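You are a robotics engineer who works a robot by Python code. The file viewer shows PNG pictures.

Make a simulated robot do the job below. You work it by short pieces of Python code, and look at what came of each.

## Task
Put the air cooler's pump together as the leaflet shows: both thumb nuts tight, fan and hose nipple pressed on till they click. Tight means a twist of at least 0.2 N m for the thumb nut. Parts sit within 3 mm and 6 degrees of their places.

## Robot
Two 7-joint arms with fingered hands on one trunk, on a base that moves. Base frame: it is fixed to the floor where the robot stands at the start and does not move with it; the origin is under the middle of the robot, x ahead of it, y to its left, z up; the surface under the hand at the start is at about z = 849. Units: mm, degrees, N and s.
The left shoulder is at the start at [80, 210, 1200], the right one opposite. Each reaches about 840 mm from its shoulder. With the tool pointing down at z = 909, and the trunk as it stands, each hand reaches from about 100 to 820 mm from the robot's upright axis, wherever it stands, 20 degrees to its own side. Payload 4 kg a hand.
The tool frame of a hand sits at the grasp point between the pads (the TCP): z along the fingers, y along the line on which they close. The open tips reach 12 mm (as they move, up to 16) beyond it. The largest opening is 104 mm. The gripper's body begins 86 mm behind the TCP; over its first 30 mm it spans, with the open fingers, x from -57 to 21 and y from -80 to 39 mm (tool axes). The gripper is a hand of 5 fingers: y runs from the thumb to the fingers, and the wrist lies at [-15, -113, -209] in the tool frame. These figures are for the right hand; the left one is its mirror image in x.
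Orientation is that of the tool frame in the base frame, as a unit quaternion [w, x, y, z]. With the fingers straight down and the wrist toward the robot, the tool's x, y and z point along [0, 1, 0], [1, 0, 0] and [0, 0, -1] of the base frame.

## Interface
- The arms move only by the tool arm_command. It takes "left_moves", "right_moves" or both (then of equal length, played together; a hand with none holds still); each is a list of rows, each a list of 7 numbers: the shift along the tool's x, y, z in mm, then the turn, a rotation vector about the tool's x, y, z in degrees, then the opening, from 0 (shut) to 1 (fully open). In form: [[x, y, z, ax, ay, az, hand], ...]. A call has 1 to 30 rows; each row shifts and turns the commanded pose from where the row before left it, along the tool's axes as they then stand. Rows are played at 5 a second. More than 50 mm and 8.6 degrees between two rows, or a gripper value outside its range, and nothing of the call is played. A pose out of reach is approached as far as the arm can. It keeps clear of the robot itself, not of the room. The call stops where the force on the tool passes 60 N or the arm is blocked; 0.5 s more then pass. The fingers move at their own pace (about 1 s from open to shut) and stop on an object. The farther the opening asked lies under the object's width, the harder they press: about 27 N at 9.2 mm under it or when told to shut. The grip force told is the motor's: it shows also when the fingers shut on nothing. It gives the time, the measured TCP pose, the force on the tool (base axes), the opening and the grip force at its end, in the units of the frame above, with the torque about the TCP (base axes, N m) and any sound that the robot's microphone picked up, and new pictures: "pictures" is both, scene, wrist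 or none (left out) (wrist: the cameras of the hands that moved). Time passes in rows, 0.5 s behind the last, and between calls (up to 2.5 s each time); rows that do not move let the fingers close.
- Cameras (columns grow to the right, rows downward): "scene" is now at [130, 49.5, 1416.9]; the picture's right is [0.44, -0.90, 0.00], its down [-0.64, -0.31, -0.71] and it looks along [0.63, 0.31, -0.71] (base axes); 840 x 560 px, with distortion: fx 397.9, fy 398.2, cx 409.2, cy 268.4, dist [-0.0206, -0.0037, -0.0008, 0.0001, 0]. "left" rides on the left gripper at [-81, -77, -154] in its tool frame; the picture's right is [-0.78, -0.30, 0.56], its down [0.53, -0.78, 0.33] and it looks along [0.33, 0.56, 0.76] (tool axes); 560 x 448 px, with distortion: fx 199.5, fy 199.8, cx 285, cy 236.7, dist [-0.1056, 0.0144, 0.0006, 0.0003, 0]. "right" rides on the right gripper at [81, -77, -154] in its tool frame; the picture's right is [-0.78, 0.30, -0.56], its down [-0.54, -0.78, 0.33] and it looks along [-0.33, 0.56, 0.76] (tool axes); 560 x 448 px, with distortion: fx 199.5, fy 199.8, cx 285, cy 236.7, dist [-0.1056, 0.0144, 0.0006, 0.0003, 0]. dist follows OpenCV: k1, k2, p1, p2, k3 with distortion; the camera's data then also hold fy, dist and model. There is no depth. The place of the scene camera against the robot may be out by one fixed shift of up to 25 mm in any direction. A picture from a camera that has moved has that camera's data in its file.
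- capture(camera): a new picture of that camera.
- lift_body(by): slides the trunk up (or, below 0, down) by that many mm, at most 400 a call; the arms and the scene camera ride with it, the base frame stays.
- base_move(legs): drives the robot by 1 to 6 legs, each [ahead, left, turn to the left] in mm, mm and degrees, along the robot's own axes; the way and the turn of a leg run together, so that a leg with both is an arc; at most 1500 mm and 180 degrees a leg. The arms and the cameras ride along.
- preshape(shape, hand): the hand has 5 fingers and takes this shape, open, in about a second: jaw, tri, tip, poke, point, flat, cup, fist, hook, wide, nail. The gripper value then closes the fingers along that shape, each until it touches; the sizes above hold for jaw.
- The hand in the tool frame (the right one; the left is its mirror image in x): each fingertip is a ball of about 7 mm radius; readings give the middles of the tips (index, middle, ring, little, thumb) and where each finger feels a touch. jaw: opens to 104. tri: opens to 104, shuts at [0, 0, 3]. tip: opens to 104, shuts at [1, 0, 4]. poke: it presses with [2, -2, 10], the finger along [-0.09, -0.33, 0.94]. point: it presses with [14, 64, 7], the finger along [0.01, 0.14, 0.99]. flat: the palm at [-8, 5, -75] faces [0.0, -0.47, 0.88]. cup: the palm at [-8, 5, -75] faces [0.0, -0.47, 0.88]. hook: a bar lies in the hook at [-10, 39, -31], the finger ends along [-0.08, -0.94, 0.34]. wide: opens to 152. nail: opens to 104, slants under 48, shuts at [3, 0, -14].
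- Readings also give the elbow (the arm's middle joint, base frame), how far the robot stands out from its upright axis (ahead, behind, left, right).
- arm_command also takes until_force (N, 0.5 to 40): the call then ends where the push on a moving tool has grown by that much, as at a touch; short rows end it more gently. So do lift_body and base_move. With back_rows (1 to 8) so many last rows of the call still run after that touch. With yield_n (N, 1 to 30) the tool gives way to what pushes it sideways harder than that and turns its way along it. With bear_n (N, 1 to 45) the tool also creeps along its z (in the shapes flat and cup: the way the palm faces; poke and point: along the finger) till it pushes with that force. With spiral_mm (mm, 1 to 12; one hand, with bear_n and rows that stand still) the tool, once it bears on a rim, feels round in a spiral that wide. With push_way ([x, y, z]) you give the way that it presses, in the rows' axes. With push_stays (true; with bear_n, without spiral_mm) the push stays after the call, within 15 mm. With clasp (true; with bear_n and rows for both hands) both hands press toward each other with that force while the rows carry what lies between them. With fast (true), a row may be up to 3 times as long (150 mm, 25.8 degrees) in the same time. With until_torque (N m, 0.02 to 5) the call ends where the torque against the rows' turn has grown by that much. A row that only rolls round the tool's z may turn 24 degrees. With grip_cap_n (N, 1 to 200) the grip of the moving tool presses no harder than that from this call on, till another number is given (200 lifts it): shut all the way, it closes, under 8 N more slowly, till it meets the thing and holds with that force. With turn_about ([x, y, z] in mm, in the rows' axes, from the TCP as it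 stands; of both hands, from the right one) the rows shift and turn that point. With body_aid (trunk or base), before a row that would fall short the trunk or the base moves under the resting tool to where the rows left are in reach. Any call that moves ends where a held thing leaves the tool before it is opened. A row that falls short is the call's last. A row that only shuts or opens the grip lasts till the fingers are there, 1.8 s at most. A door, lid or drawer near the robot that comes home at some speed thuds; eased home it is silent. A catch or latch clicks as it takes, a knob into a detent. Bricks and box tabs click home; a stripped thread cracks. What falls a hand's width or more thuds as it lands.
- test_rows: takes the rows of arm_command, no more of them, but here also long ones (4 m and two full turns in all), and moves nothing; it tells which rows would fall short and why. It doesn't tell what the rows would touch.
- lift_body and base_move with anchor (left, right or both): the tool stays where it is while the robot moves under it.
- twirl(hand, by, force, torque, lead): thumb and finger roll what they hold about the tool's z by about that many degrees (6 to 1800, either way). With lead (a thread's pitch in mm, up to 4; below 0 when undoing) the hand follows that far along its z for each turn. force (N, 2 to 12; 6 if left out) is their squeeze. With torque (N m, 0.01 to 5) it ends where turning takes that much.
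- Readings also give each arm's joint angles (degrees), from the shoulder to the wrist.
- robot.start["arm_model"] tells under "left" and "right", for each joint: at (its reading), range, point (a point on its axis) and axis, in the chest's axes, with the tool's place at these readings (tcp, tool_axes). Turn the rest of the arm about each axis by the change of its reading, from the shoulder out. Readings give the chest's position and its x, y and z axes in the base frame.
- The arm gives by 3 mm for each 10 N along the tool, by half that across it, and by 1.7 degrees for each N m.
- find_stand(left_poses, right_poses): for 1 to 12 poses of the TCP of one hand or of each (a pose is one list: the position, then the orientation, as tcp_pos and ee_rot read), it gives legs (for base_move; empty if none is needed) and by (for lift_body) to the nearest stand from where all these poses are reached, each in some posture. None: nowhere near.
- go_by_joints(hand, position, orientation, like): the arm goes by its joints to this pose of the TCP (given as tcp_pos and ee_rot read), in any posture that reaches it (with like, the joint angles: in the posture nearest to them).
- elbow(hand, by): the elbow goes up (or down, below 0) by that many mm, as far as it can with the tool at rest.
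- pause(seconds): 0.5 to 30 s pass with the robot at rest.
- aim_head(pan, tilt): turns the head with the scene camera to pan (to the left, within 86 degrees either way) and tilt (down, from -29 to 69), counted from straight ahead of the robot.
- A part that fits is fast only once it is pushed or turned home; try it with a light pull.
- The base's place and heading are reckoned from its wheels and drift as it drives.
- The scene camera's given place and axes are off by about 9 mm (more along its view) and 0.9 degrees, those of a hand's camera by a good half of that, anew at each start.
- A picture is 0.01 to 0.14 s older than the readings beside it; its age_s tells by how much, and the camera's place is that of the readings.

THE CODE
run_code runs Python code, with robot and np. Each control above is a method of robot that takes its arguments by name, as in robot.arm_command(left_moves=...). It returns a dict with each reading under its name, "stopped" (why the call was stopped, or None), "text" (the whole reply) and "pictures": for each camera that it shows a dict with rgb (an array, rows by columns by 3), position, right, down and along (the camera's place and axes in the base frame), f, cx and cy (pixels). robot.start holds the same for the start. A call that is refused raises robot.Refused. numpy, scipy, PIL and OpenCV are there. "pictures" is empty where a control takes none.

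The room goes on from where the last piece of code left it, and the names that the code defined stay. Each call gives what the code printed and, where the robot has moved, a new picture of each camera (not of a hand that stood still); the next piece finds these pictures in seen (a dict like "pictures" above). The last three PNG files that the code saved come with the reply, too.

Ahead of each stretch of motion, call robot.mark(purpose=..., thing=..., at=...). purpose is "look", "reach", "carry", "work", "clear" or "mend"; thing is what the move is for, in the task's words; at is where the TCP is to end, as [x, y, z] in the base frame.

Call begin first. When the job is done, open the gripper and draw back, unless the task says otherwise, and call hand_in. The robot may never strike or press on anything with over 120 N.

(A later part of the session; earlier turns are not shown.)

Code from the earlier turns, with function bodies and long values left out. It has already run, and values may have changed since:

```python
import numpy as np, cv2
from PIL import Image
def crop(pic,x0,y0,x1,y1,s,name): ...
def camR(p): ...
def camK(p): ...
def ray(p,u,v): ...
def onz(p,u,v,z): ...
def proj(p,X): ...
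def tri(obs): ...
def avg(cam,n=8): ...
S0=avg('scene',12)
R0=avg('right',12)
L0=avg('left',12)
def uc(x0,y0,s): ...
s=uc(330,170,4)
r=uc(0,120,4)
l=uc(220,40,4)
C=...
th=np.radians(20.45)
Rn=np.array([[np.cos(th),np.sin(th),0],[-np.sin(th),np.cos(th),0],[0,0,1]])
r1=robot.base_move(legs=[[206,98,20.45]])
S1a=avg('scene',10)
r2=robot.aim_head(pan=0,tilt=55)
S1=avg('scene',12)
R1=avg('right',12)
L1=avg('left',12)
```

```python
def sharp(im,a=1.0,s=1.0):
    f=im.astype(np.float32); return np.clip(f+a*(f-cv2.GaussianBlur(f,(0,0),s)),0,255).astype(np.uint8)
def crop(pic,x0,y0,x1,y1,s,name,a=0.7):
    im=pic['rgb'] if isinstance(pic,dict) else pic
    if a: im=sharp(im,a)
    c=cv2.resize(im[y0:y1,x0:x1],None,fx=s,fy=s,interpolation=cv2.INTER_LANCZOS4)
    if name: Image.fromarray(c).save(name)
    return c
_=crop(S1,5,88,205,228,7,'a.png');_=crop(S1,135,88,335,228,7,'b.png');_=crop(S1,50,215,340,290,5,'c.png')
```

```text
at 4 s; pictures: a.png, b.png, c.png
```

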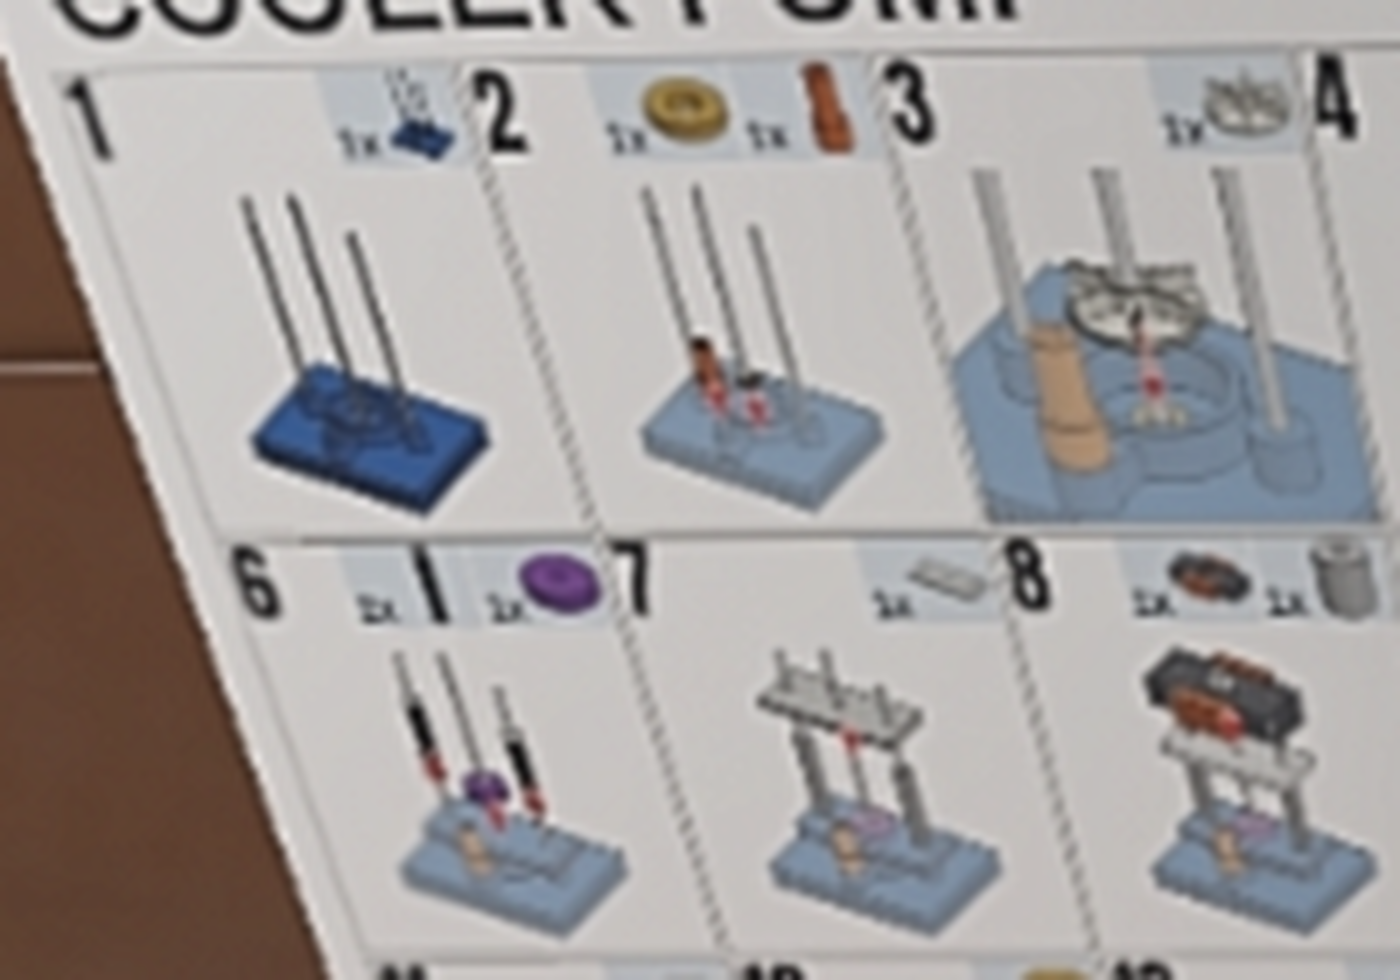

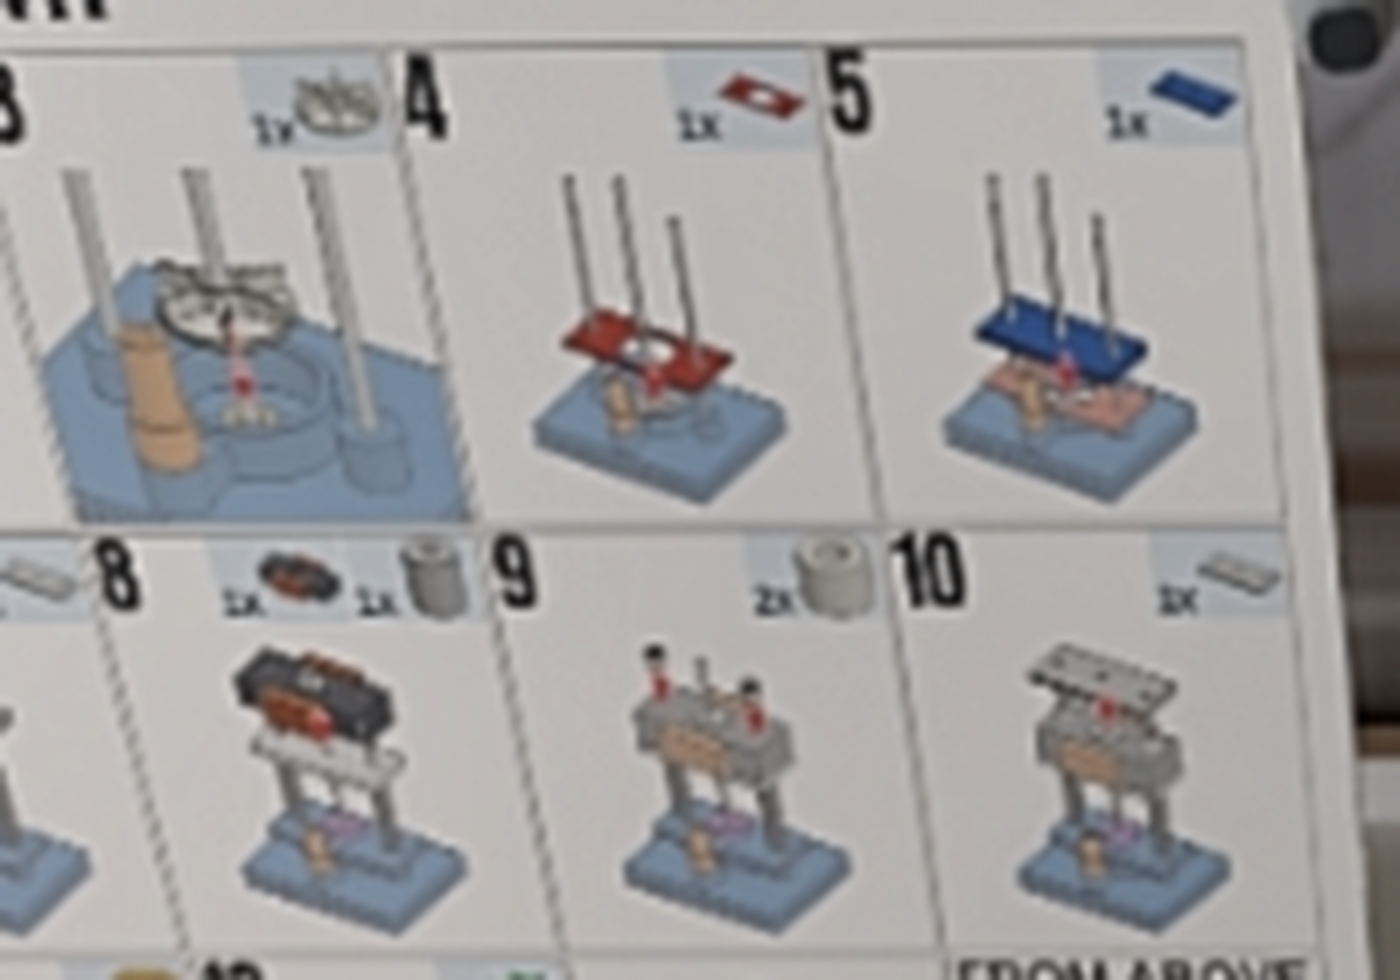

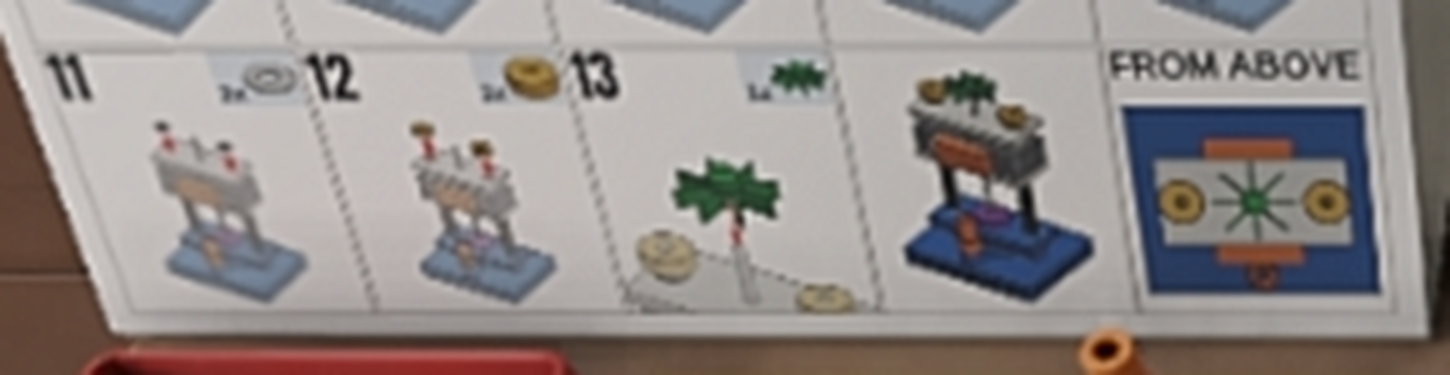

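```python
_=crop(S1,325,180,505,345,7,'a.png');_=crop(S1,455,180,675,365,6,'b.png');_=crop(S1,145,270,345,370,7,'c.png')
```

```text
at 4 s; pictures: a.png, b.png, c.png
```

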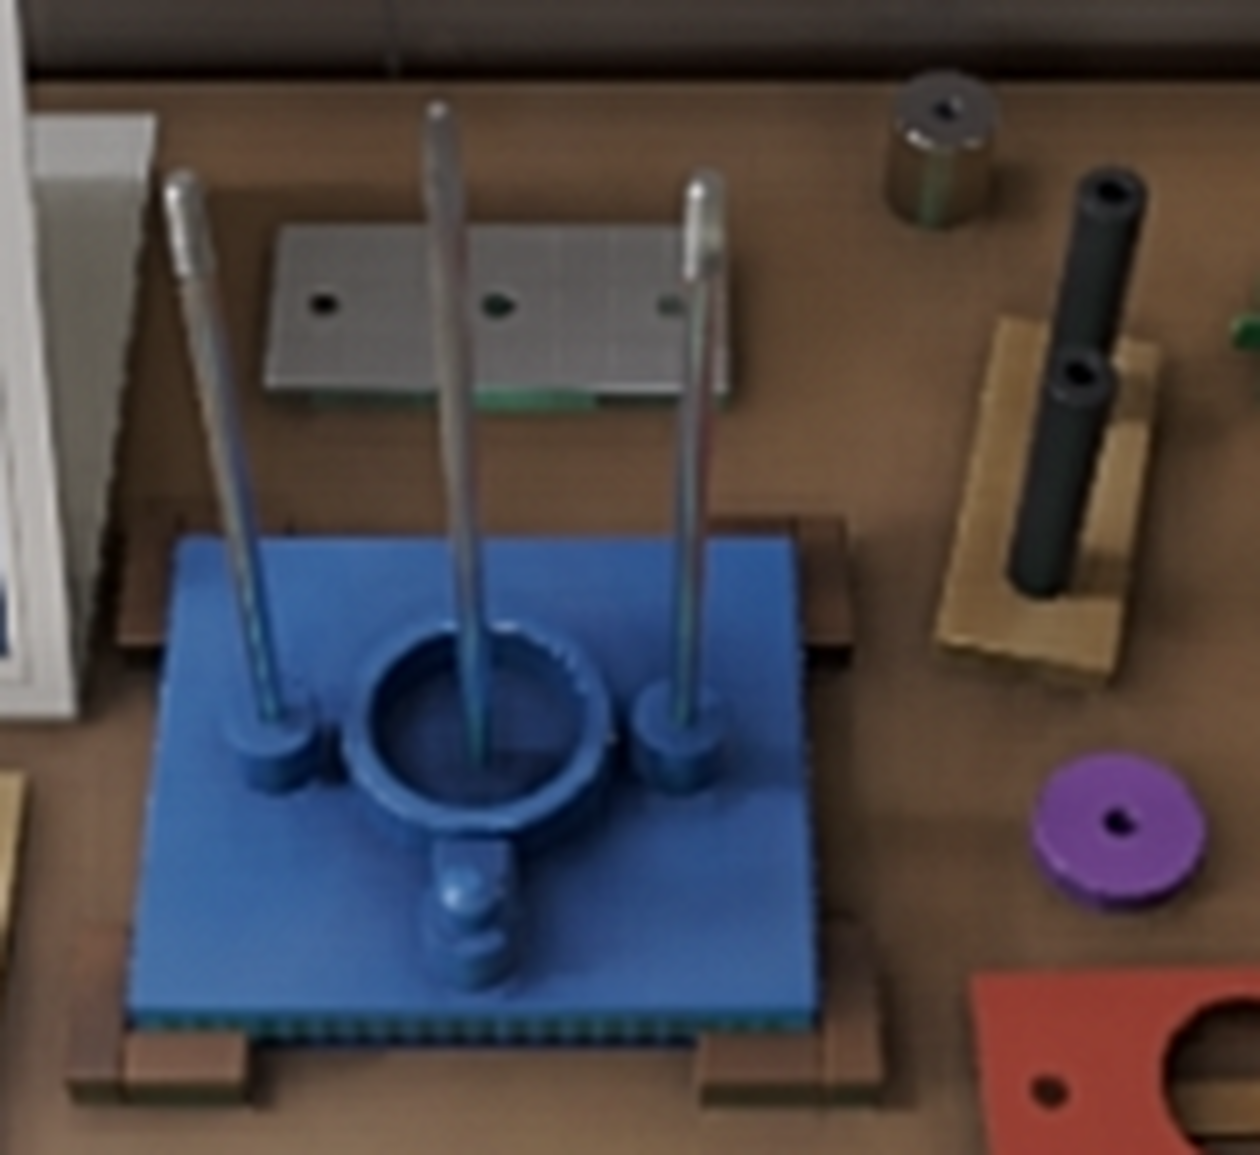

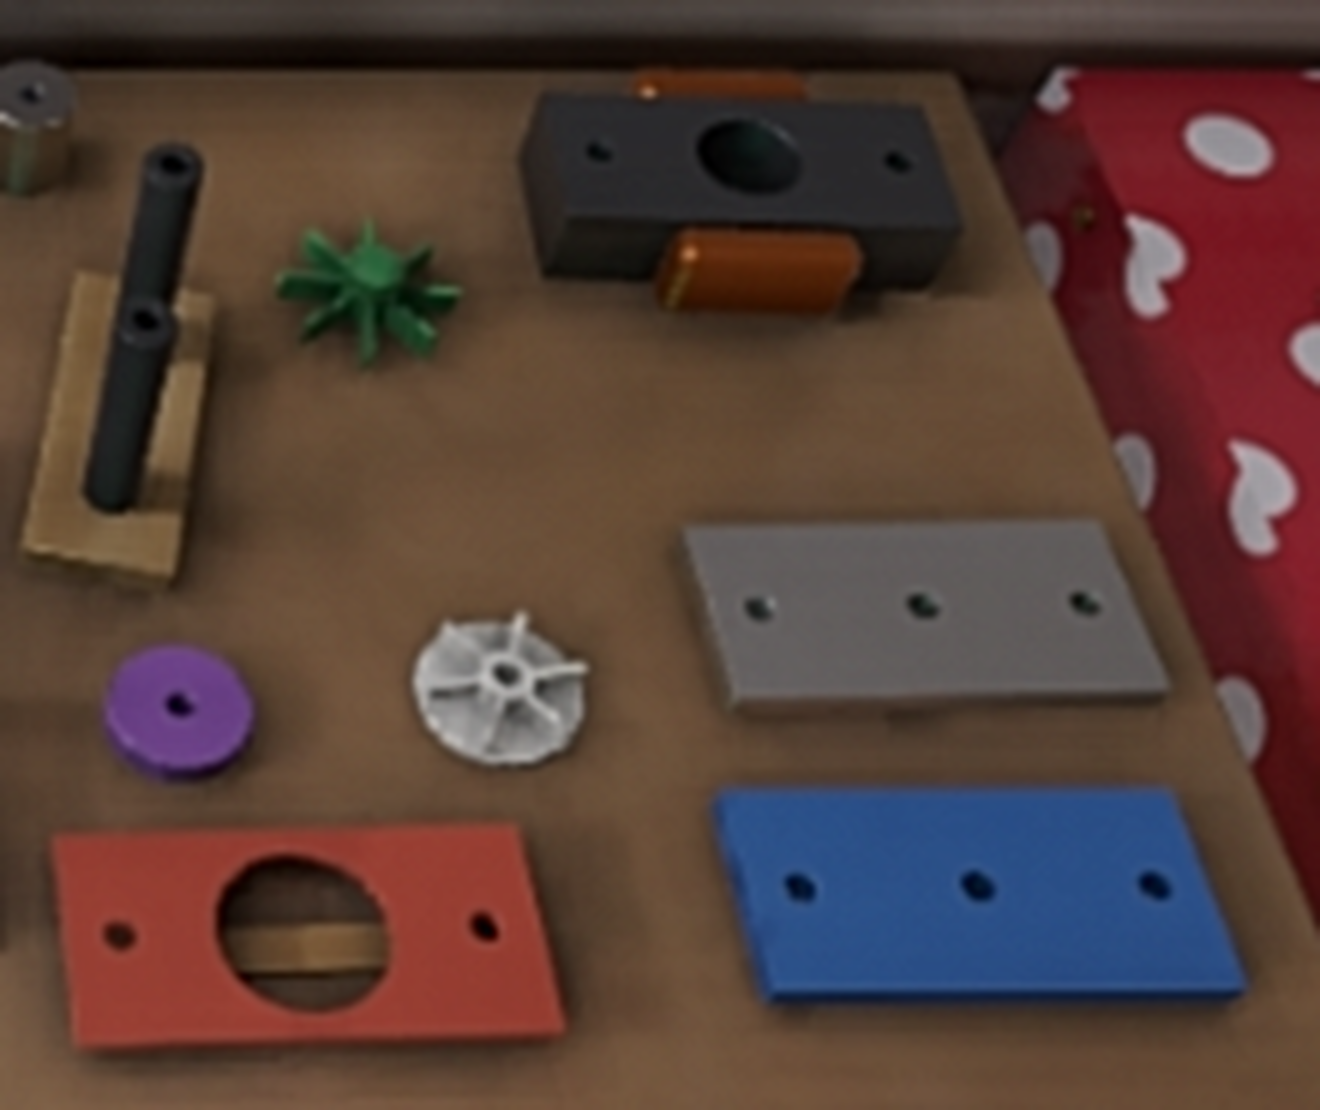

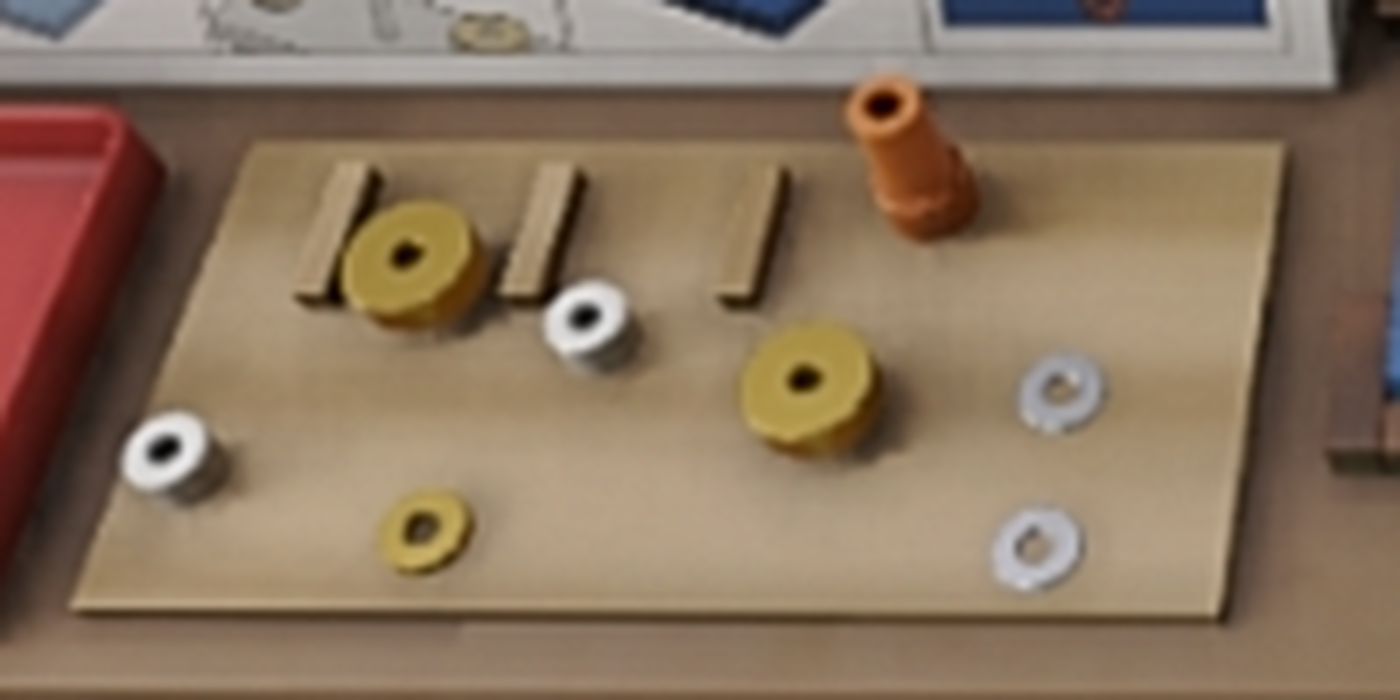

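```python
_=crop(S1a,455,300,695,490,6,'a.png');_=crop(R1,150,260,350,440,7,'b.png');_=crop(L1,350,0,560,250,5,'c.png')
```

```text
at 4 s; pictures: a.png, b.png, c.png
```

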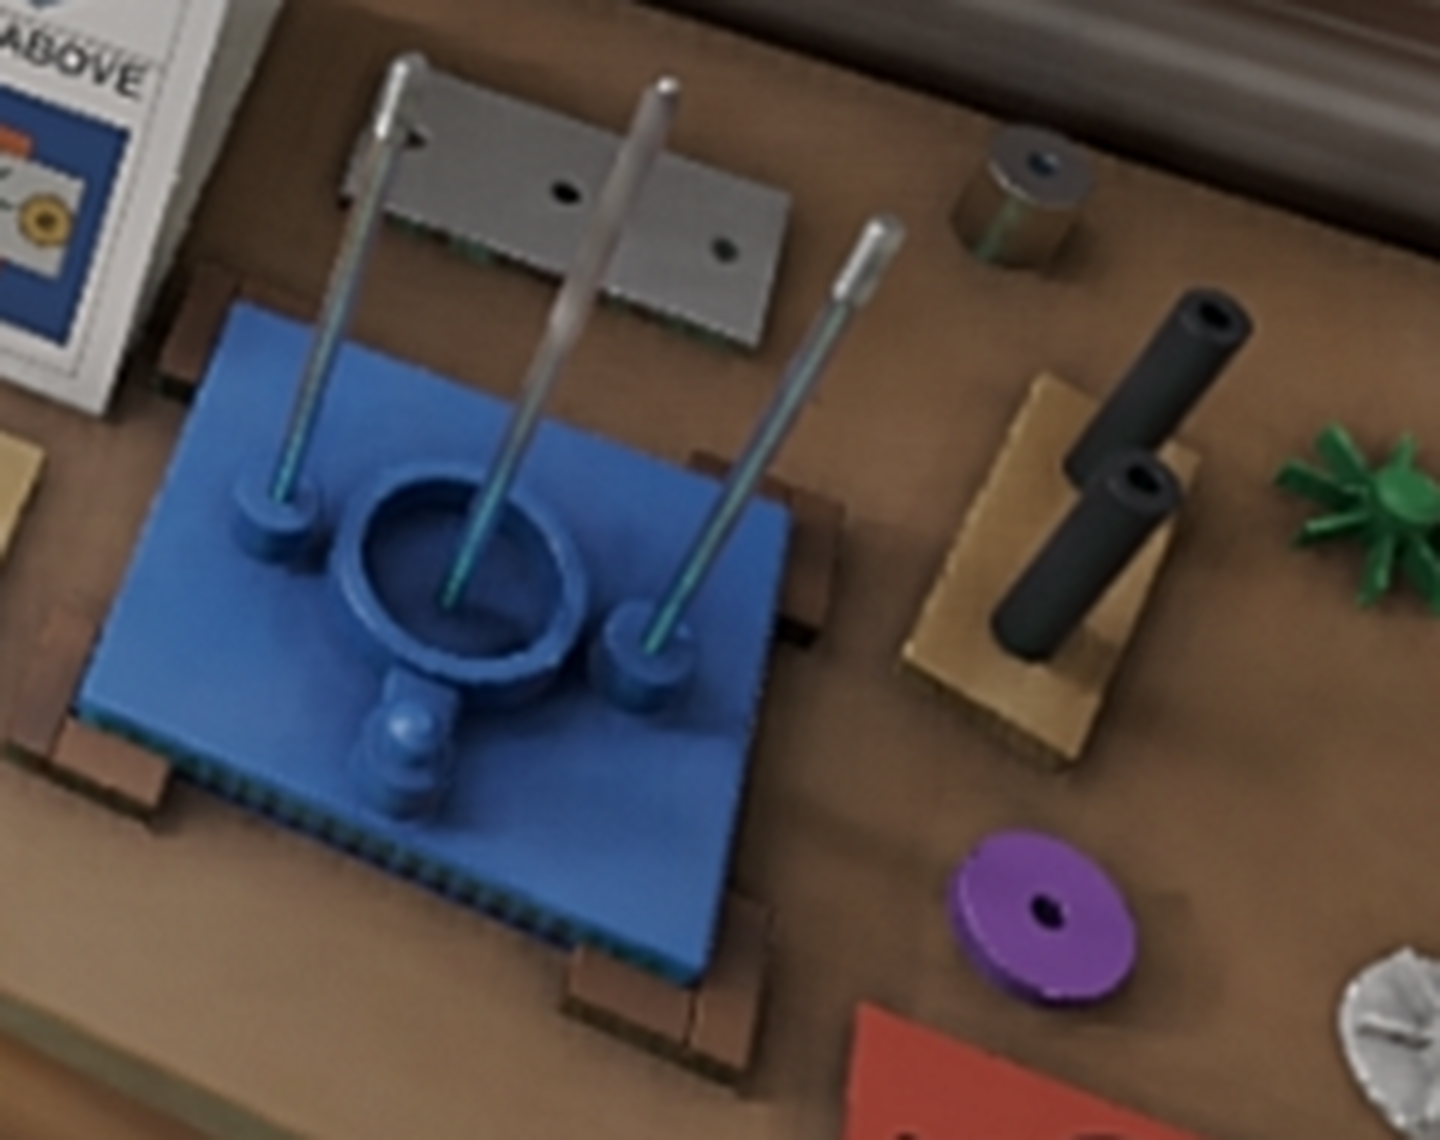

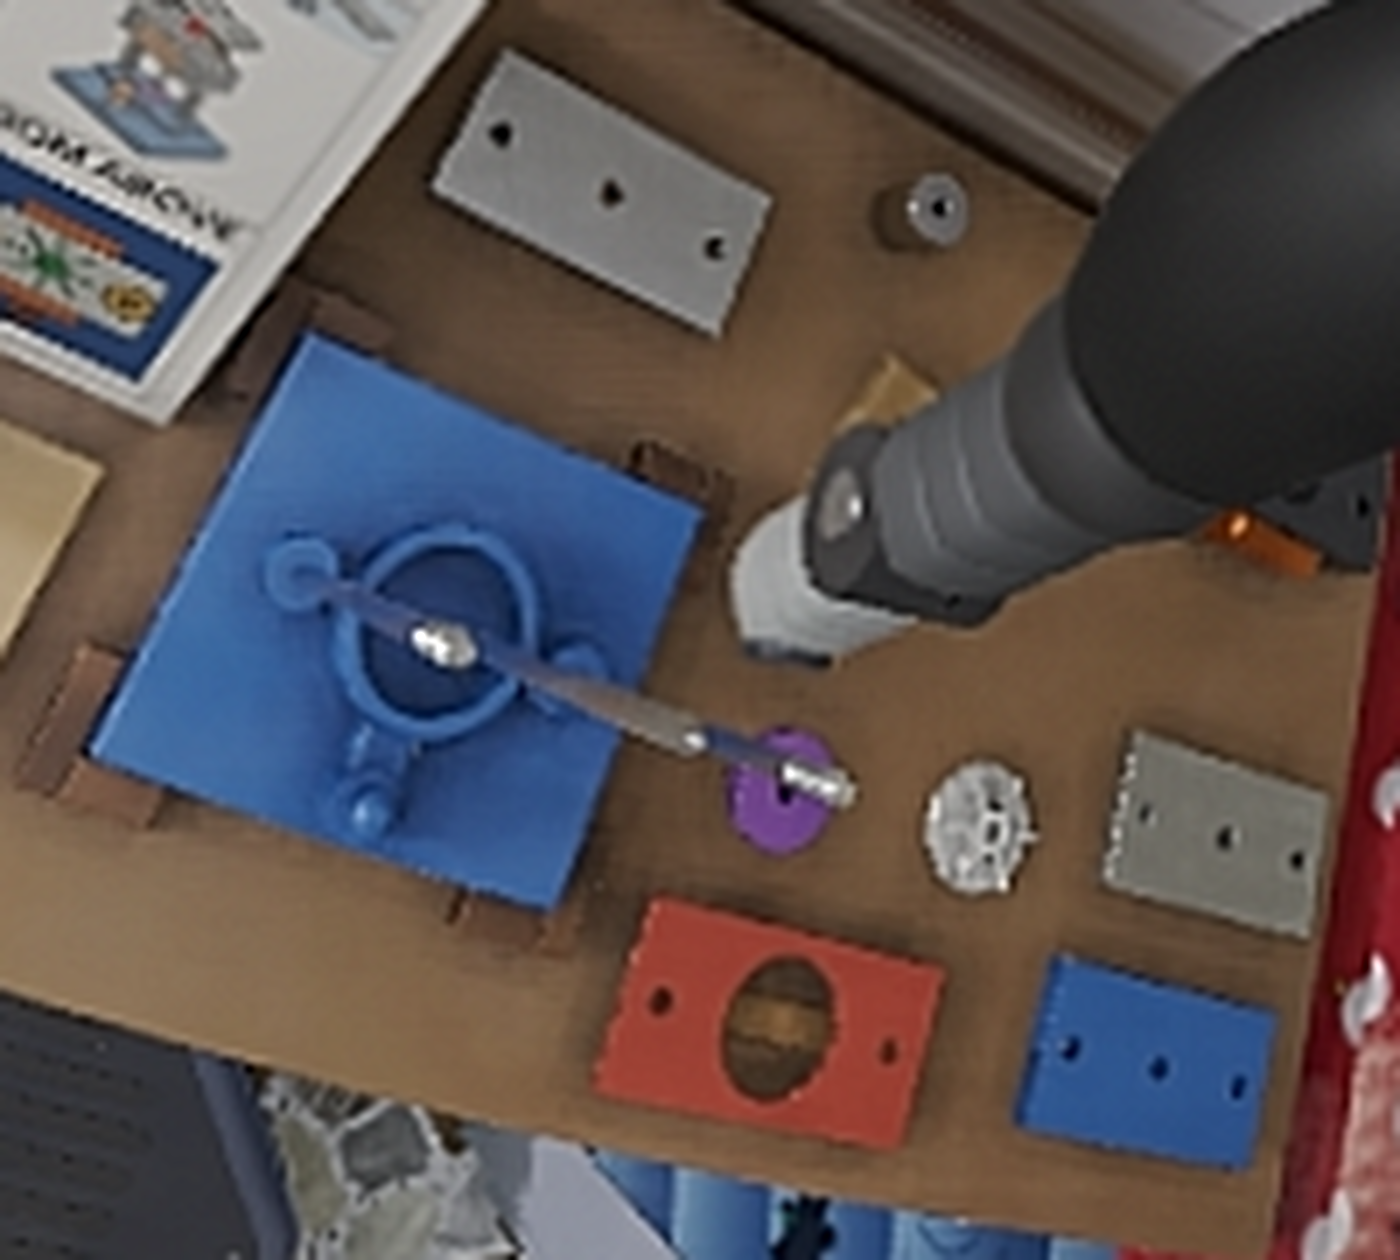

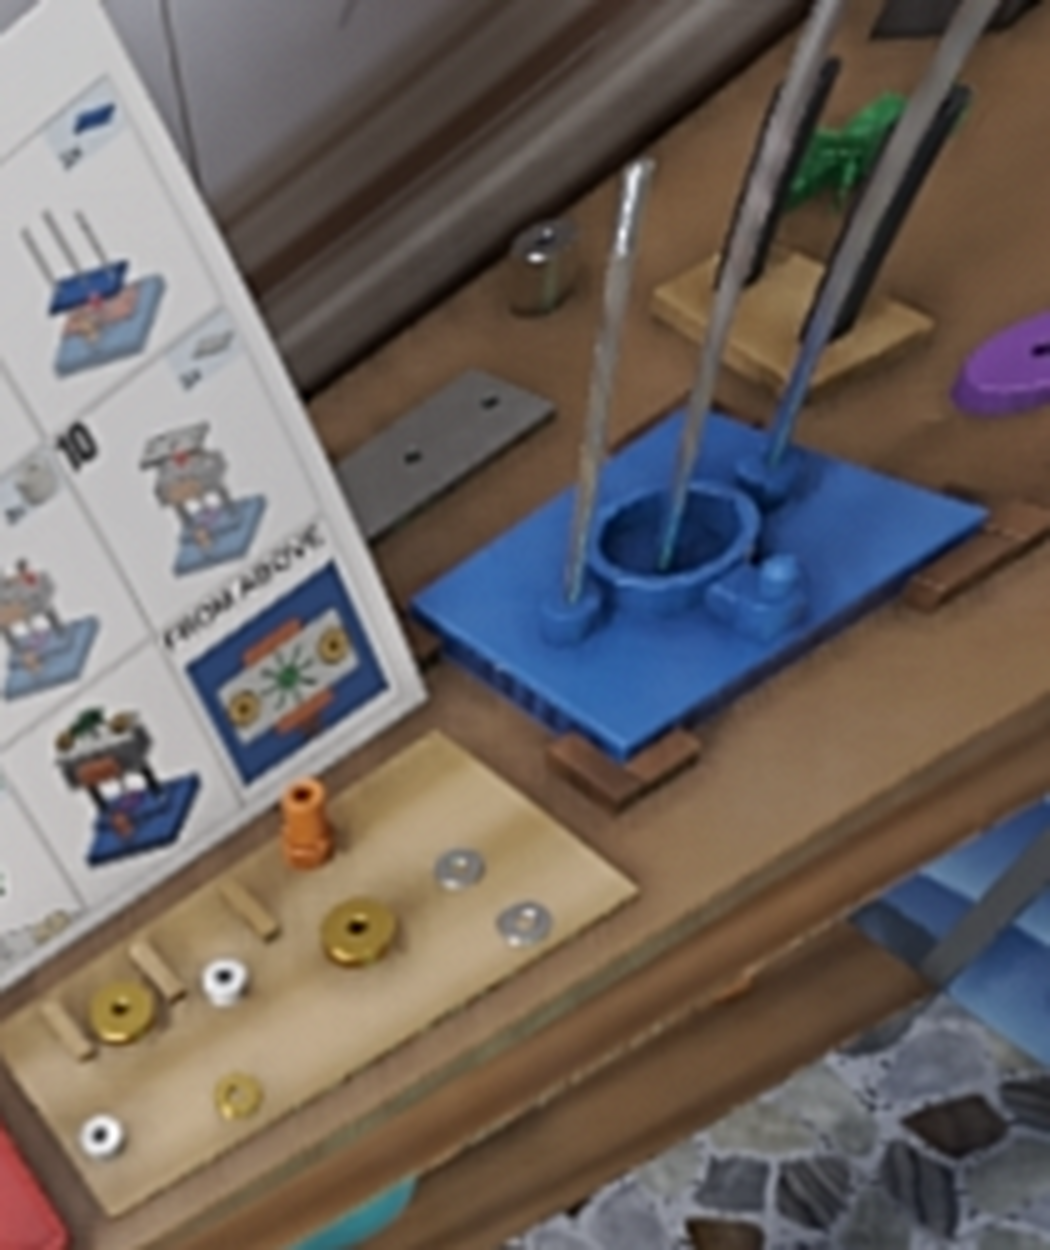

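```python
_=crop(S1a,285,310,485,450,7,'a.png');_=crop(R1,0,255,185,395,7,'b.png');_=crop(S1a,585,340,840,560,5,'c.png')
```

```text
at 4 s; pictures: a.png, b.png, c.png
```

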